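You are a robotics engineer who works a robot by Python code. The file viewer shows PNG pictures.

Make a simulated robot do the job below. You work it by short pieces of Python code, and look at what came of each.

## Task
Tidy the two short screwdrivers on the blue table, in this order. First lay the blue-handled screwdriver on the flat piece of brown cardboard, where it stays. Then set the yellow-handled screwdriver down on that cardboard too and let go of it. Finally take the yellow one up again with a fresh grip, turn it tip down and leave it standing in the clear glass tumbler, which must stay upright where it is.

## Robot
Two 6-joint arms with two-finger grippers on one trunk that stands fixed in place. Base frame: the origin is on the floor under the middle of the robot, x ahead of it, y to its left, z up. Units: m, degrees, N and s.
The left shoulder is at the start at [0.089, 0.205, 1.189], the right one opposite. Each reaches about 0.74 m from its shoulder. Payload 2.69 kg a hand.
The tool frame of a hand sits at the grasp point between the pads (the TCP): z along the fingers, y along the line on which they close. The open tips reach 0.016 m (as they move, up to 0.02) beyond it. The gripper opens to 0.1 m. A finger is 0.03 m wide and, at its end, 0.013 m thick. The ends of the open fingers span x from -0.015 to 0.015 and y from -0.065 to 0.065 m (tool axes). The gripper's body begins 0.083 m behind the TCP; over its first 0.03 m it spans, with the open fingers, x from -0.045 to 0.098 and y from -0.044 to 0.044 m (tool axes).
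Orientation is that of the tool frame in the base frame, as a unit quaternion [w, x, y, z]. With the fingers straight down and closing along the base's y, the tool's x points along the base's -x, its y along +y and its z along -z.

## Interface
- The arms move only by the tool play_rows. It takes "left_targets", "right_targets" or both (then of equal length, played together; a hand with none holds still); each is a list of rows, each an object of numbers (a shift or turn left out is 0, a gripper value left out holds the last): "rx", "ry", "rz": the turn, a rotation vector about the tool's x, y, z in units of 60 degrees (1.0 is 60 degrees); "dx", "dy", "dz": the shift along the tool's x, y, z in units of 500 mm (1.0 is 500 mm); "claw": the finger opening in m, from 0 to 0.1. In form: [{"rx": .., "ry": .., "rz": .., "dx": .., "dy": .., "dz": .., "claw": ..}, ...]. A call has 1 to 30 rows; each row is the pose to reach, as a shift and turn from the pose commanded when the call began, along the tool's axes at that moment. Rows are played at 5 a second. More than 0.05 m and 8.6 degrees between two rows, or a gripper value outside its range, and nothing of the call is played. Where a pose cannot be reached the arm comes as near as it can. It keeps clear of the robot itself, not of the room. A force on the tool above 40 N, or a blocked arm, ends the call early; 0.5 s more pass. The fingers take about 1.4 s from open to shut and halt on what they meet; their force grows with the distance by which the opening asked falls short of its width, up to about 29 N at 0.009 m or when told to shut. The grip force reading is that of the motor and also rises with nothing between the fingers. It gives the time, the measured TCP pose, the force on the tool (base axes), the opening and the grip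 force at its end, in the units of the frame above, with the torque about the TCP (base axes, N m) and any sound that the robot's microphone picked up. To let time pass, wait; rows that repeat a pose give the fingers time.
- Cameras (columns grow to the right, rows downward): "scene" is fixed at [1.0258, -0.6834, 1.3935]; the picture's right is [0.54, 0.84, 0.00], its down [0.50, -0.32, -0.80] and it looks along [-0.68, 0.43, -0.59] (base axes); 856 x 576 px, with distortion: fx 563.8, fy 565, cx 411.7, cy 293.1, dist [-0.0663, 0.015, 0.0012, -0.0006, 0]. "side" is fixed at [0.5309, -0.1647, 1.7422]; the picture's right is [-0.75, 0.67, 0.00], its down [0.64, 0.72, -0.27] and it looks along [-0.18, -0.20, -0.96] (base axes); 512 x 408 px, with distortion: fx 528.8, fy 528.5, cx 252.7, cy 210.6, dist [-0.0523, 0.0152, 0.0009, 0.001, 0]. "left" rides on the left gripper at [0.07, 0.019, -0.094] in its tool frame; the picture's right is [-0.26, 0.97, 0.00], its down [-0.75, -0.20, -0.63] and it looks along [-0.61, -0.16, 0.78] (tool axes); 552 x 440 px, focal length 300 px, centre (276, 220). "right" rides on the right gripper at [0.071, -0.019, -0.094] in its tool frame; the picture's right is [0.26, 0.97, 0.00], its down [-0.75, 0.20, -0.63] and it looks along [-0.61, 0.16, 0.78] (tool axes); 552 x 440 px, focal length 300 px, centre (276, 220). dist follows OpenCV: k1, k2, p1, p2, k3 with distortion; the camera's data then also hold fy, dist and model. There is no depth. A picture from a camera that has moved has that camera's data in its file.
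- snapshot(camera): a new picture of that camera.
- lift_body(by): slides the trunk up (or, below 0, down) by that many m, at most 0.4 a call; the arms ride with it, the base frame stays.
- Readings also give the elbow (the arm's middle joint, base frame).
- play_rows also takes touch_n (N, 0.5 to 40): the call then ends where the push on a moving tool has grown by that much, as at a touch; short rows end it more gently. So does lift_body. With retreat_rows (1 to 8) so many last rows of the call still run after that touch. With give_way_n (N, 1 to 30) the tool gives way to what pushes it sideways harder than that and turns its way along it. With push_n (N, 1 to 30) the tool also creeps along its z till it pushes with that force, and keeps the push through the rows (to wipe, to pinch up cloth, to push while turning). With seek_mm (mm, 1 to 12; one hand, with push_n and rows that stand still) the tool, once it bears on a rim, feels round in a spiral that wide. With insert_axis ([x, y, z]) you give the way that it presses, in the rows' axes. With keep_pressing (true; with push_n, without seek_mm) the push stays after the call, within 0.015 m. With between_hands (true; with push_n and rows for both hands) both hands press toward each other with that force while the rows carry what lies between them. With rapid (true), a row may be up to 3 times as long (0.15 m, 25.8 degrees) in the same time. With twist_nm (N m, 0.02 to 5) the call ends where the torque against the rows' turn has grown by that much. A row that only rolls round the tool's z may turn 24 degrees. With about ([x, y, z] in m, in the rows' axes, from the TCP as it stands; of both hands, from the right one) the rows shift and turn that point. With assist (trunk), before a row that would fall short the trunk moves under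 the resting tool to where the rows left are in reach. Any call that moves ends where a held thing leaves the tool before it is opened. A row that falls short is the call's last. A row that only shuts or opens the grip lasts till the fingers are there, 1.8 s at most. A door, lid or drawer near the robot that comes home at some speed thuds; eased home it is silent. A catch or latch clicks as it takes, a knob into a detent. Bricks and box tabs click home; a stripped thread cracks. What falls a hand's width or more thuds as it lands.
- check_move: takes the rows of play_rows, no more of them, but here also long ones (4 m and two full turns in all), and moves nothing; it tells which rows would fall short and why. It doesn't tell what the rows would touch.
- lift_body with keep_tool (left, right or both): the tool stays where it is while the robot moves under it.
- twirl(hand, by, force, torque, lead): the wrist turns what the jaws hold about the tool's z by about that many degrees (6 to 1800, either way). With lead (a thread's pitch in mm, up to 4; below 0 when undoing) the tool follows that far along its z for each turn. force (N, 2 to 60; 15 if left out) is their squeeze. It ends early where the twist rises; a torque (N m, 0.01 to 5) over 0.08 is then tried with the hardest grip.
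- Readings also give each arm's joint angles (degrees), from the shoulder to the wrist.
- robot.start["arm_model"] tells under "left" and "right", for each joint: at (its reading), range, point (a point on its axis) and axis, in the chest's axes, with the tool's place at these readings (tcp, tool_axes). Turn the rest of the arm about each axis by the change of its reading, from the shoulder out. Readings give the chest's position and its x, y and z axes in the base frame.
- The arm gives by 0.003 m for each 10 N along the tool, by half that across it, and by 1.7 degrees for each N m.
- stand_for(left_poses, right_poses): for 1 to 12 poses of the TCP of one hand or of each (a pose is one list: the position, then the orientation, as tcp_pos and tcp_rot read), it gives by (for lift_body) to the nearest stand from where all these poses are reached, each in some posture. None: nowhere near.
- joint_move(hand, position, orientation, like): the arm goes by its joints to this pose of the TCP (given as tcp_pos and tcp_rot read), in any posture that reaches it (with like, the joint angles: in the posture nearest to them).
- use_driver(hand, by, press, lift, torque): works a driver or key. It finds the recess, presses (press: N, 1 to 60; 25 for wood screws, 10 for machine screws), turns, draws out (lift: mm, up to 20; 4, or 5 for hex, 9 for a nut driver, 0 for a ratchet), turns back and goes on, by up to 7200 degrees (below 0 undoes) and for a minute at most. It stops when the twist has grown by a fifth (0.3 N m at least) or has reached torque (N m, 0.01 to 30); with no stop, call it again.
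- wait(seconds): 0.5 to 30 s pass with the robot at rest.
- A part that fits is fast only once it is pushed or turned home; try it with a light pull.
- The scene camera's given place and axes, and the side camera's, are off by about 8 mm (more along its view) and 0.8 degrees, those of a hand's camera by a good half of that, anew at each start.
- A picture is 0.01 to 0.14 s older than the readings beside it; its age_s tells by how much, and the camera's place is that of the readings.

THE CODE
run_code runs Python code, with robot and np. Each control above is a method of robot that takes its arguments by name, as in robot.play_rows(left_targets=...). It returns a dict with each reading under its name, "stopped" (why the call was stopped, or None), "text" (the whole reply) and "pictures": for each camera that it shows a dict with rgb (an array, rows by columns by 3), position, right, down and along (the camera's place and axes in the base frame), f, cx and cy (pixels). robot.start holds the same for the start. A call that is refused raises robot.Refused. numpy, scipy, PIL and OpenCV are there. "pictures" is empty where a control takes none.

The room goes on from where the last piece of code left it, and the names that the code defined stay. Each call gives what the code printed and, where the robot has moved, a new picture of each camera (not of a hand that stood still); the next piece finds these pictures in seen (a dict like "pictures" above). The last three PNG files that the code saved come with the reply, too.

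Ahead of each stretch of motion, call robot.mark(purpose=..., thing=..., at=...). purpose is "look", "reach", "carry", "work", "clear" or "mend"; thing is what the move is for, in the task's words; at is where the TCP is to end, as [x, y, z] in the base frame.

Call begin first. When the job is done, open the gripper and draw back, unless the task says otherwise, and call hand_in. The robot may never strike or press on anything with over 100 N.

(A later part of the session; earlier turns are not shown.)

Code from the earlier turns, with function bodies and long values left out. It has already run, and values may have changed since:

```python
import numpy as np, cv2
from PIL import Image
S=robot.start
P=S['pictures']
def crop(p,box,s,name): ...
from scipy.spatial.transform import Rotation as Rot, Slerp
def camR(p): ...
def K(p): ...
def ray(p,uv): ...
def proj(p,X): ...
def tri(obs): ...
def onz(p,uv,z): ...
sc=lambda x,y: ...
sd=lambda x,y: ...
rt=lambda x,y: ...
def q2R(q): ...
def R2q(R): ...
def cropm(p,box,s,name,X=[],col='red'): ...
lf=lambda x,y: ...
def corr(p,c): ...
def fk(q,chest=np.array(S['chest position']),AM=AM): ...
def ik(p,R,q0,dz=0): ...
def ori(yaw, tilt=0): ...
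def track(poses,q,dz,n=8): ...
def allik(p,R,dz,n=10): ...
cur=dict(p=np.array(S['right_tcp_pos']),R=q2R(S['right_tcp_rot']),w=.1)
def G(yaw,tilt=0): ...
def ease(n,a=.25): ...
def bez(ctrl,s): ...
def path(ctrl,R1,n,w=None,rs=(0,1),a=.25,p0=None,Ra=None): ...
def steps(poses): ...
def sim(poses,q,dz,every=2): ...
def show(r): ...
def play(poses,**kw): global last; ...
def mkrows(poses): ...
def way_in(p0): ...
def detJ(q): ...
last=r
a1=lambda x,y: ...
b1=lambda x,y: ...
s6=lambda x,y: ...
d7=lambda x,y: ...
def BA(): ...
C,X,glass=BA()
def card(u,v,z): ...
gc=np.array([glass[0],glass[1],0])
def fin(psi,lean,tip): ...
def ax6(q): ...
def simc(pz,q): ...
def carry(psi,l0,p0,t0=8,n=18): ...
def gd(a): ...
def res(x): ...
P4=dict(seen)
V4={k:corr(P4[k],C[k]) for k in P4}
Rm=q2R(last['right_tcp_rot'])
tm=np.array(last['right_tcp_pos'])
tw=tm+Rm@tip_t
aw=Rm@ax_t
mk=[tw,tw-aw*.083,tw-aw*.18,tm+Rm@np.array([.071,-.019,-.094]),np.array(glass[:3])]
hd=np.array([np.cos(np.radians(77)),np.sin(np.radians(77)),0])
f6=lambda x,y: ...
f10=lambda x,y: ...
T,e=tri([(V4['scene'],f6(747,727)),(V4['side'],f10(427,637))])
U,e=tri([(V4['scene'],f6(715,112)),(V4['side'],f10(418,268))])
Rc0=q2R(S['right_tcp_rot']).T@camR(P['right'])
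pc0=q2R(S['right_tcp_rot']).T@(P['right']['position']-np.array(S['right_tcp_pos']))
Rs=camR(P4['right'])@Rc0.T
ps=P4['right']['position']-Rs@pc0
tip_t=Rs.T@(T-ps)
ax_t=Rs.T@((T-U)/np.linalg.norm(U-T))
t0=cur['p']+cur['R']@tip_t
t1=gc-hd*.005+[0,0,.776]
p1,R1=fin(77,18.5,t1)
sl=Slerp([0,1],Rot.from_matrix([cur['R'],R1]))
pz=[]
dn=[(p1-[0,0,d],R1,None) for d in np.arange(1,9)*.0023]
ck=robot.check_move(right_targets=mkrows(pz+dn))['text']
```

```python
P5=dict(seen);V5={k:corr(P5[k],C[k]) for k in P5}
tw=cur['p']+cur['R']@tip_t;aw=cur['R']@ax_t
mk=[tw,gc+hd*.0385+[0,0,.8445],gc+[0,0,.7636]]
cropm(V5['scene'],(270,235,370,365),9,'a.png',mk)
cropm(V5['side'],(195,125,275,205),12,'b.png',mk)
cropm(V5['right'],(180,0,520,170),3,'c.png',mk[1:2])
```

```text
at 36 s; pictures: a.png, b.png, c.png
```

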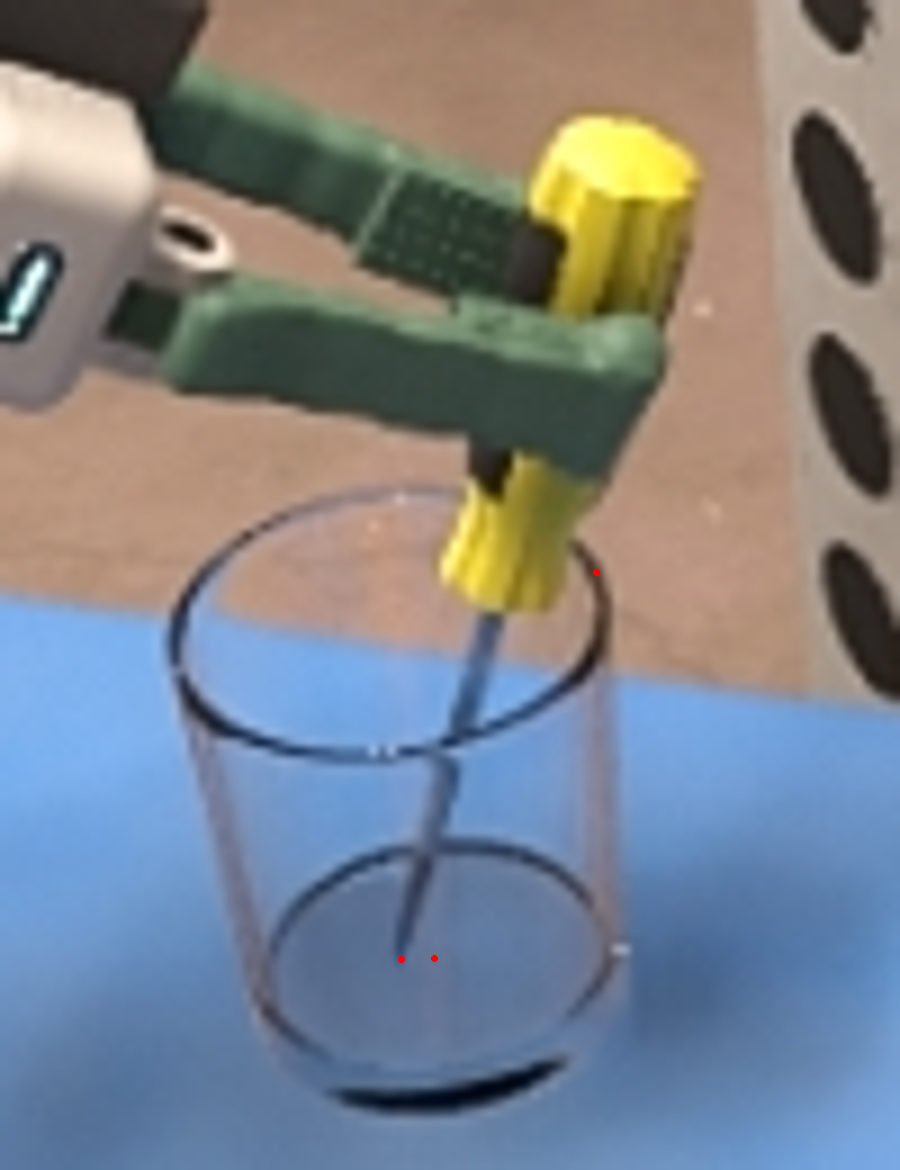

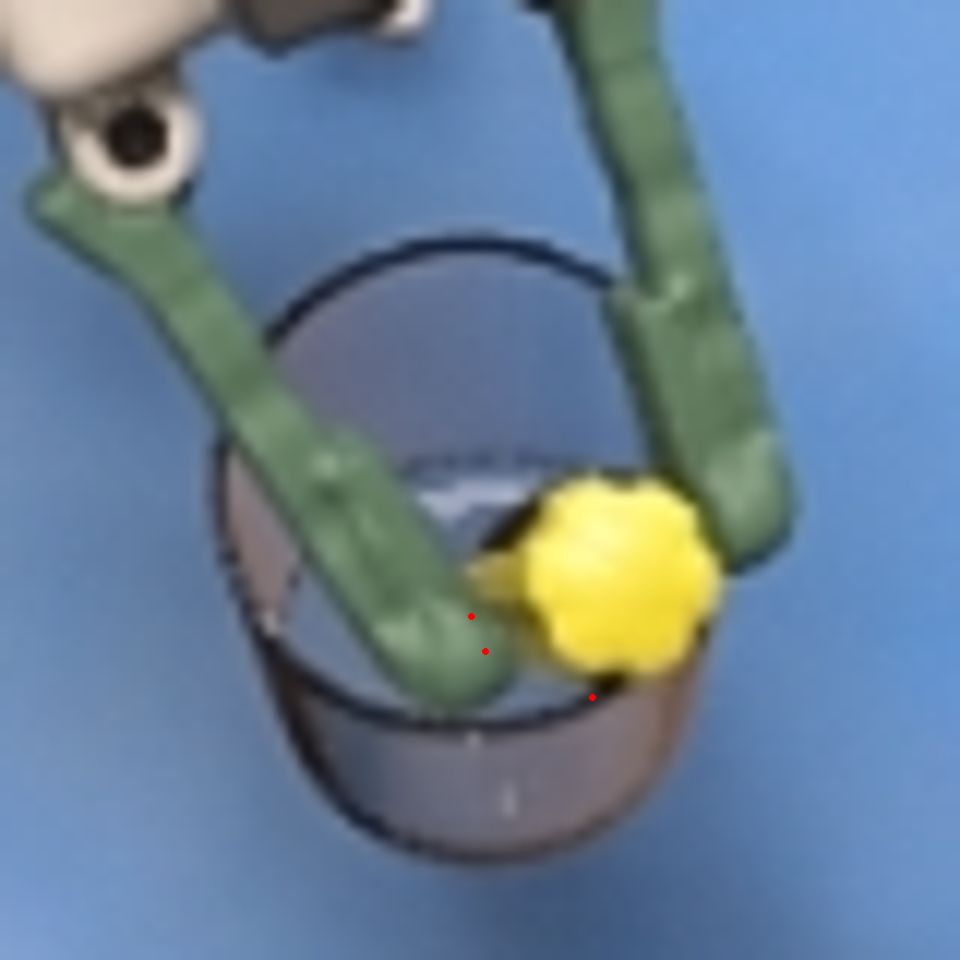

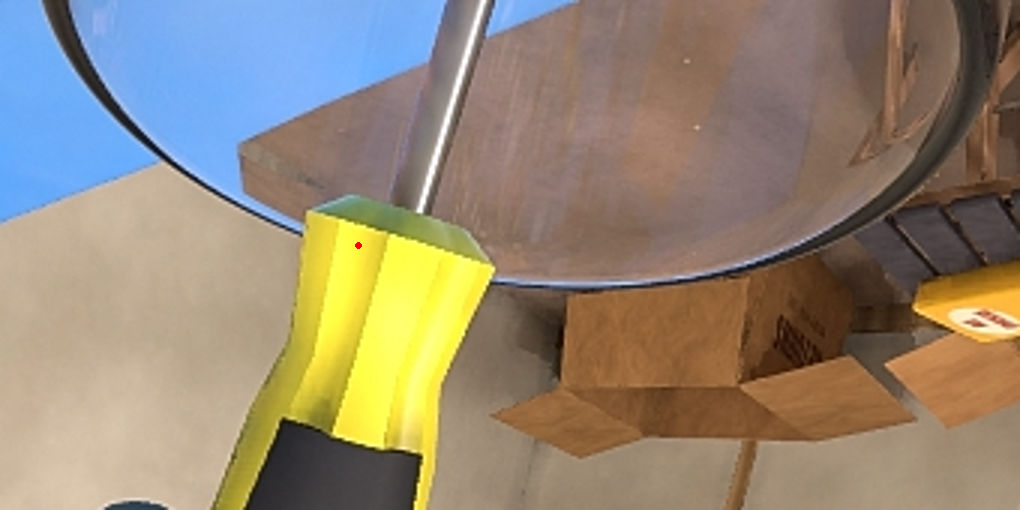

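```python
p0=cur['p'].copy();Rr=cur['R']
pend=p0-Rr[:,2]*.07+[.03,0,.035]
pzr=path([p0-Rr[:,2]*.05,pend],Rr,7,w=.075,a=.35)
simc(pzr,last['right_joint angles'])
print(robot.check_move(right_targets=mkrows(pzr))['text'])
robot.mark(purpose='clear',thing='yellow-handled screwdriver',at=pend.tolist())
r=play([(p0,Rr,.075)])
```

```text
0 [ 0.342 -0.403  0.905] tip [ 0.336 -0.436  0.767] [ -6  74  70 -46  91  77] 0.0 -1.16 h [ 0.27 -0.61  0.94] 0.163 0.183
1 [ 0.341 -0.413  0.912] tip [ 0.335 -0.447  0.775] [ -6  75  68 -45  93  76] 0.0 -1.13 h [ 0.27 -0.62  0.95] 0.153 0.196
2 [ 0.341 -0.428  0.927] tip [ 0.335 -0.462  0.789] [ -4  77  63 -44  97  75] 0.0 -1.09 h [ 0.27 -0.64  0.96] 0.142 0.214
3 [ 0.345 -0.441  0.943] tip [ 0.339 -0.475  0.805] [  0  78  59 -45 102  75] 0.0 -1.07 h [ 0.27 -0.65  0.98] 0.136 0.228
4 [ 0.352 -0.451  0.96 ] tip [ 0.346 -0.485  0.823] [  6  78  53 -48 106  76] 0.0 -1.06 h [ 0.28 -0.66  0.99] 0.137 0.237
5 [ 0.358 -0.456  0.971] tip [ 0.352 -0.489  0.833] [ 10  78  50 -50 109  77] 0.0 -1.06 h [ 0.29 -0.67  1.01] 0.139 0.24
6 [ 0.36  -0.457  0.974] tip [ 0.354 -0.491  0.837] [ 11  78  49 -50 110  77] 0.0 -1.06 h [ 0.29 -0.67  1.01] 0.14 0.241
every row is in reach
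{'stopped': None, 't': 37.0, 'right_tcp_pos': [0.3417, -0.3988, 0.9016], 'right_tcp_rot': [0.378, -0.544, 0.685, 0.304], 'right_wrist_force': [-0.2, -0.4, -1.0], 'right_mean force': [-0.18, -0.01, -0.17], 'right_ft_torque': [-0.03, -0.01, -0.03], 'right_gripper_width': 0.0752, 'right_grip_force': 0.0, 'right_joint angles': [-6.0, 73.7, 0.0, 70.8, -46.3, 90.8, 77.2], 'right_elbow': [0.078, -0.4872, 1.0128], "right joints allow a turn about the tool's z of": [90.0, -250.0], 'chest position': [-0.0006, -0.0002, 1.0964]}
right joints allow a turn about the tool's z of: [90.0, -250.0]
at 37 s; pictures: scene, right, side
```

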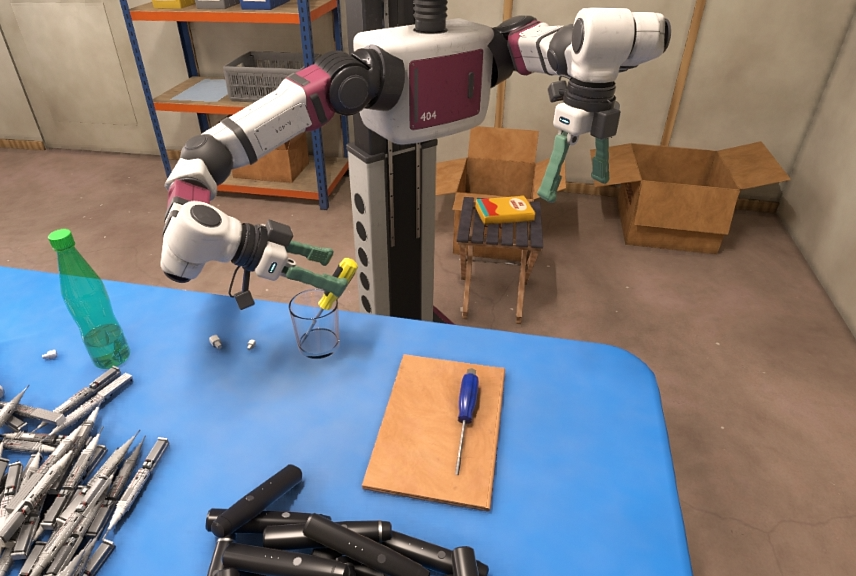

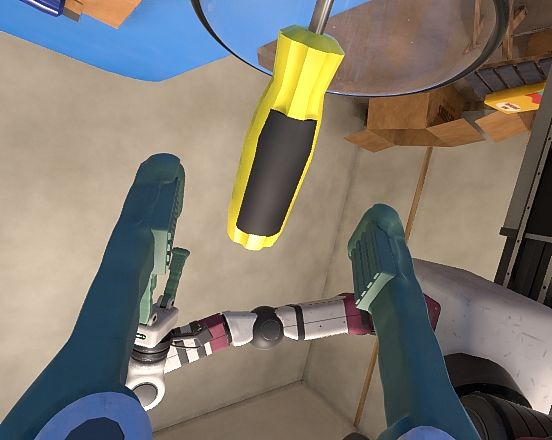

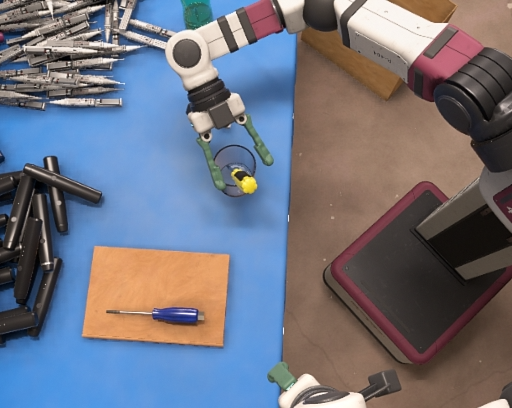

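```python
pend=p0-Rr[:,2]*.08+[.045,0,.065]
Re=Rot.from_euler('z',-6,degrees=True).as_matrix()@Rr
pzr=path([p0-Rr[:,2]*.05,pend],Re,8,w=.1,a=.35,rs=(.3,1))
simc(pzr,last['right_joint angles'])
ck=robot.check_move(right_targets=mkrows(pzr))['text'];print(ck)
if 'short' not in ck:
    robot.mark(purpose='clear',thing='yellow-handled screwdriver',at=pend.tolist())
    r=play(pzr)
    a=robot.snapshot(camera='scene')['pictures']['scene'];b=robot.snapshot(camera='side')['pictures']['side']
    crop(a,(240,230,530,520),4,'a.png');crop(b,(70,110,290,360),4,'b.png')
    Image.fromarray(np.clip(np.abs(a['rgb'].astype(int)-P['scene']['rgb'].astype(int))*3,0,255).astype(np.uint8)).save('c.png')
```

```text
0 [ 0.342 -0.403  0.905] tip [ 0.336 -0.437  0.767] [ -6  74  70 -46  91  77] 0.0 -1.16 h [ 0.27 -0.61  0.94] 0.163 0.183
1 [ 0.341 -0.414  0.913] tip [ 0.335 -0.447  0.776] [ -6  76  68 -45  93  76] 0.0 -1.13 h [ 0.27 -0.62  0.95] 0.153 0.197
2 [ 0.343 -0.429  0.931] tip [ 0.337 -0.462  0.793] [ -3  77  63 -44  97  76] 0.0 -1.08 h [ 0.27 -0.64  0.97] 0.143 0.216
3 [ 0.349 -0.442  0.952] tip [ 0.342 -0.475  0.814] [ -1  79  60 -43 100  77] 0.0 -1.01 h [ 0.27 -0.65  0.99] 0.136 0.234
4 [ 0.357 -0.452  0.974] tip [ 0.349 -0.486  0.836] [  3  81  56 -43 102  79] 0.0 -0.95 h [ 0.28 -0.66  1.01] 0.135 0.249
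5 [ 0.365 -0.46   0.994] tip [ 0.357 -0.493  0.856] [  8  81  52 -44 105  82] 0.0 -0.93 h [ 0.29 -0.67  1.03] 0.139 0.258
6 [ 0.371 -0.464  1.006] tip [ 0.362 -0.497  0.868] [ 11  81  50 -46 107  83] 0.0 -0.91 h [ 0.29 -0.67  1.04] 0.142 0.263
7 [ 0.373 -0.465  1.01 ] tip [ 0.364 -0.498  0.872] [ 12  81  49 -46 107  84] 0.0 -0.91 h [ 0.29 -0.67  1.04] 0.144 0.264
every row is in reach
{'stopped': None, 't': 38.9, 'right_tcp_pos': [0.3727, -0.4656, 1.0101], 'right_tcp_rot': [0.392, -0.508, 0.712, 0.284], 'right_wrist_force': [0.2, -0.4, 0.0], 'right_ft_torque': [-0.01, 0.01, 0.04], 'right_gripper_width': 0.1001, 'right_grip_force': 0.0, 'right_joint angles': [12.9, 81.4, 0.0, 48.8, -46.7, 107.5, 83.8], 'right_elbow': [0.1295, -0.4941, 1.0605], "right joints allow a turn about the tool's z of": [80.0, -250.0], 'chest position': [-0.0004, -0.0002, 1.0964]}
right joints allow a turn about the tool's z of: [80.0, -250.0]
at 39 s; pictures: scene, right, side, a.png, b.png, c.png
```

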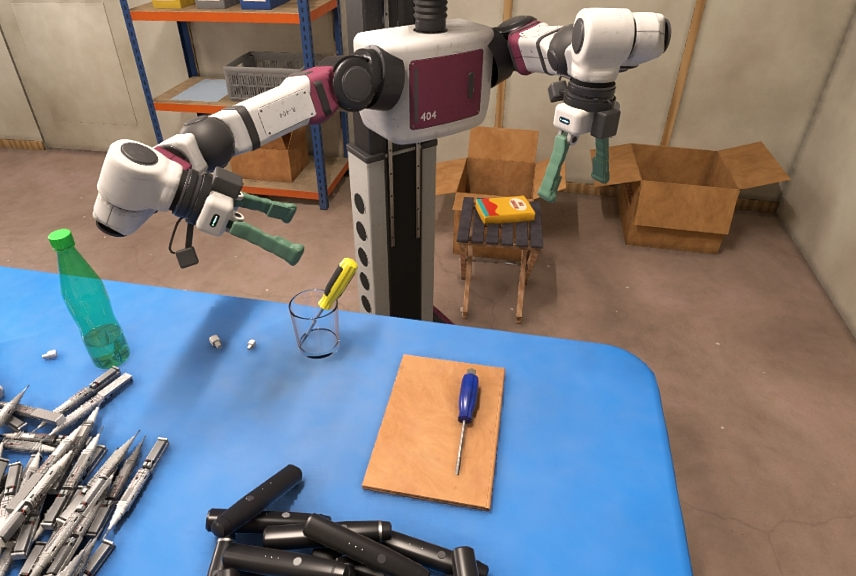

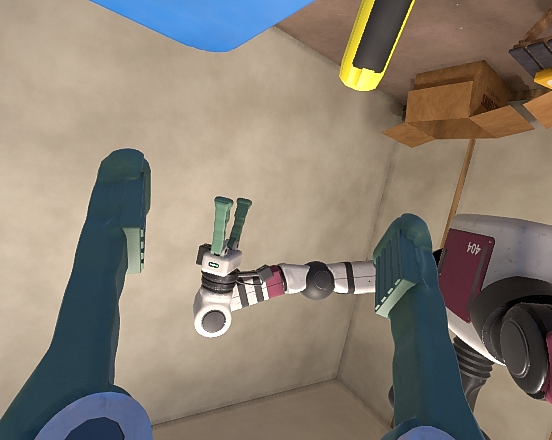

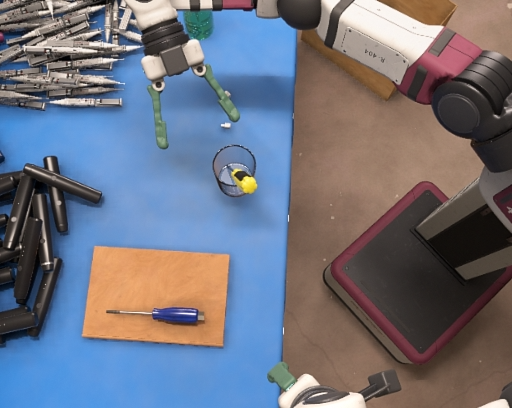

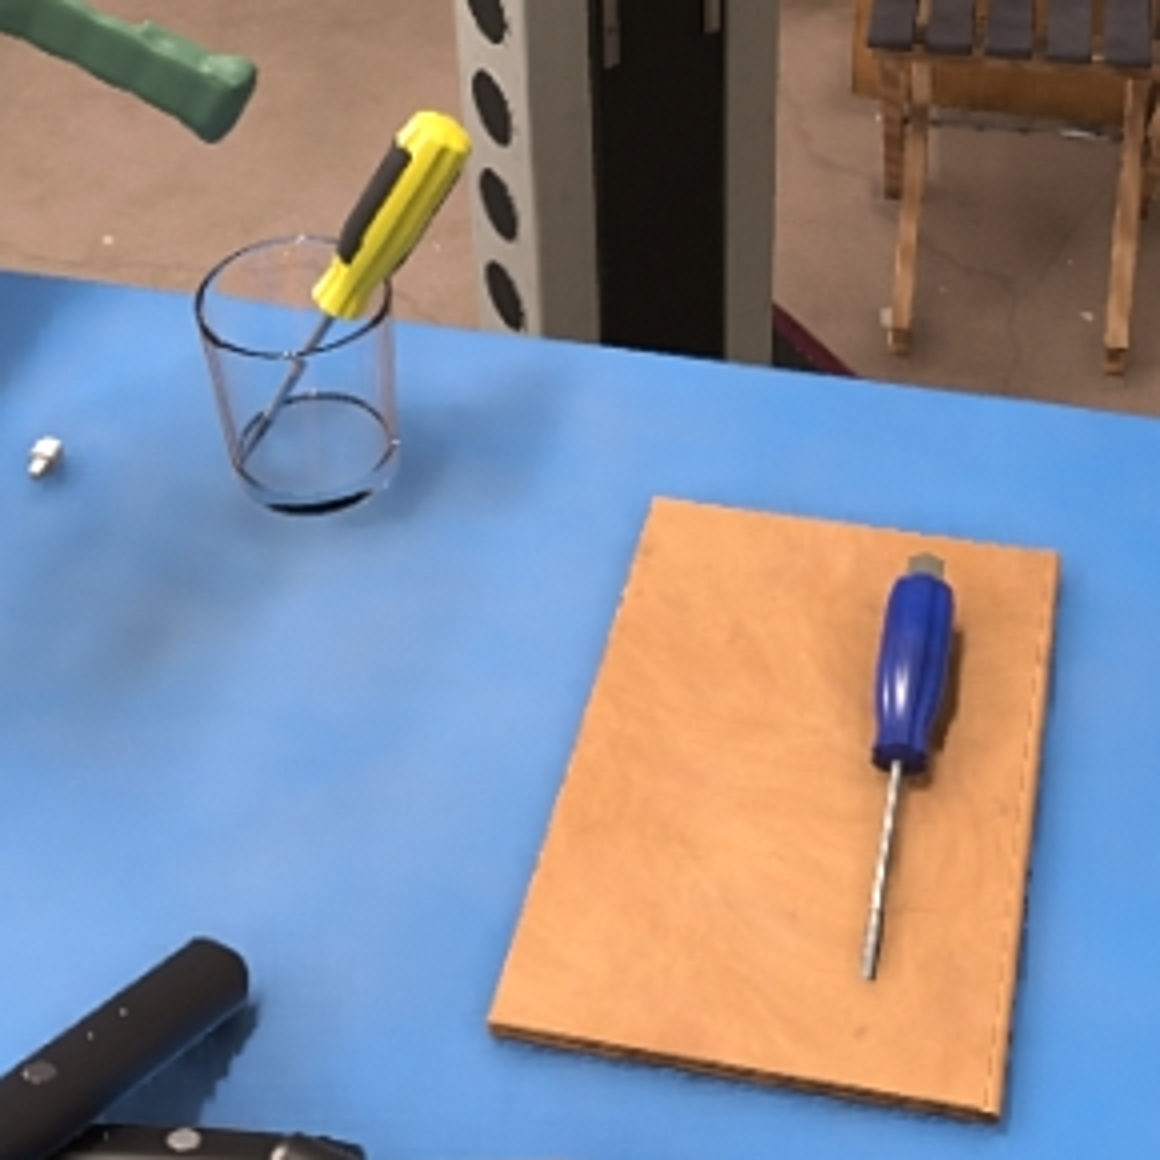

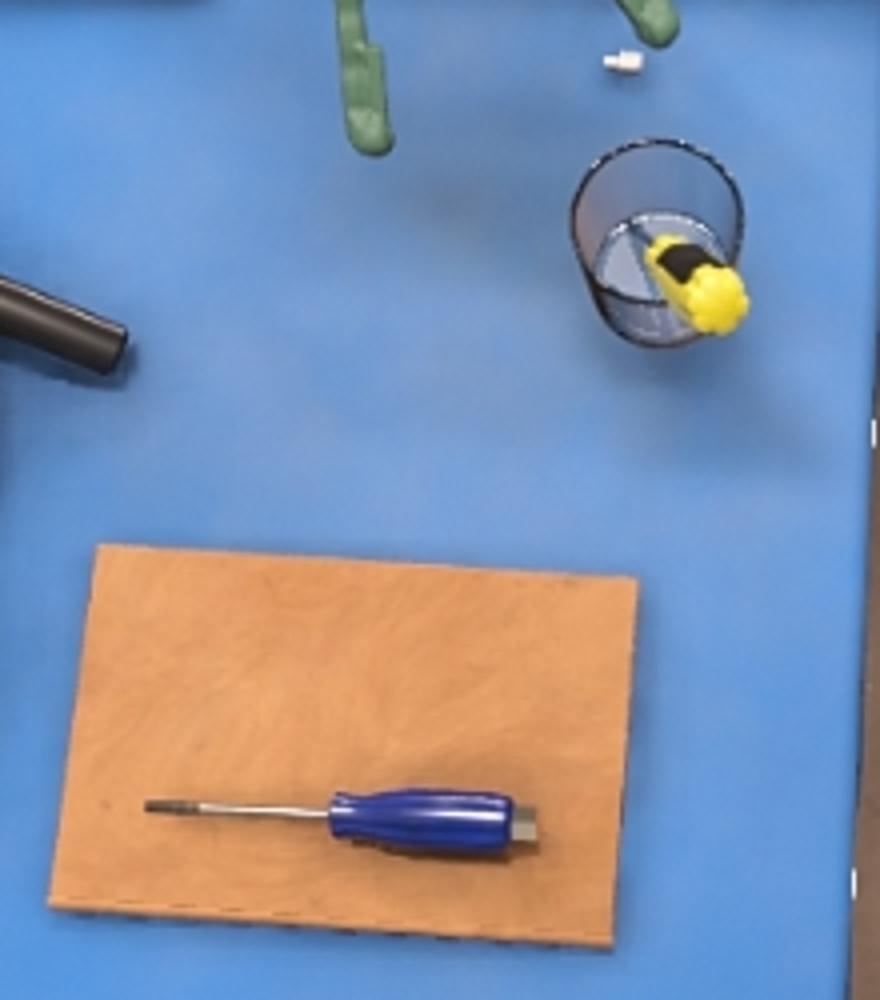

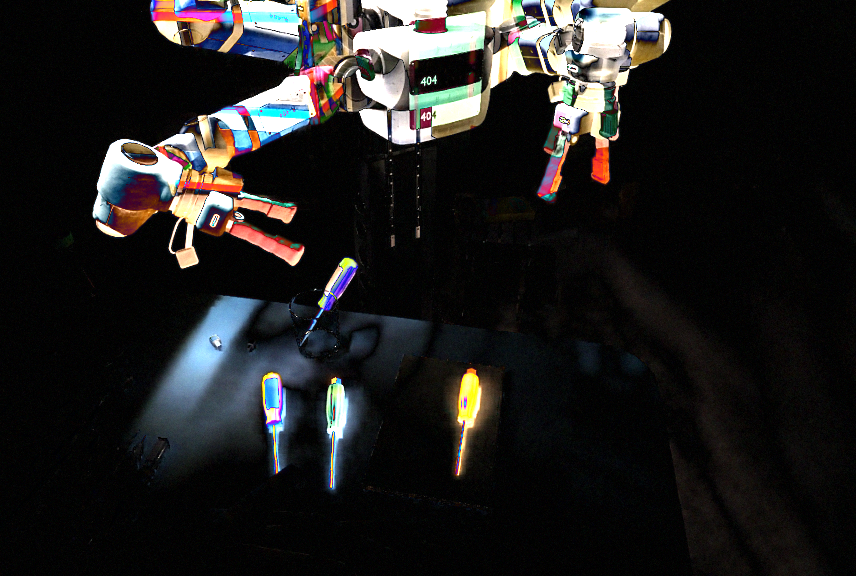

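Request:
hand_in()

```text
Handed in.
```

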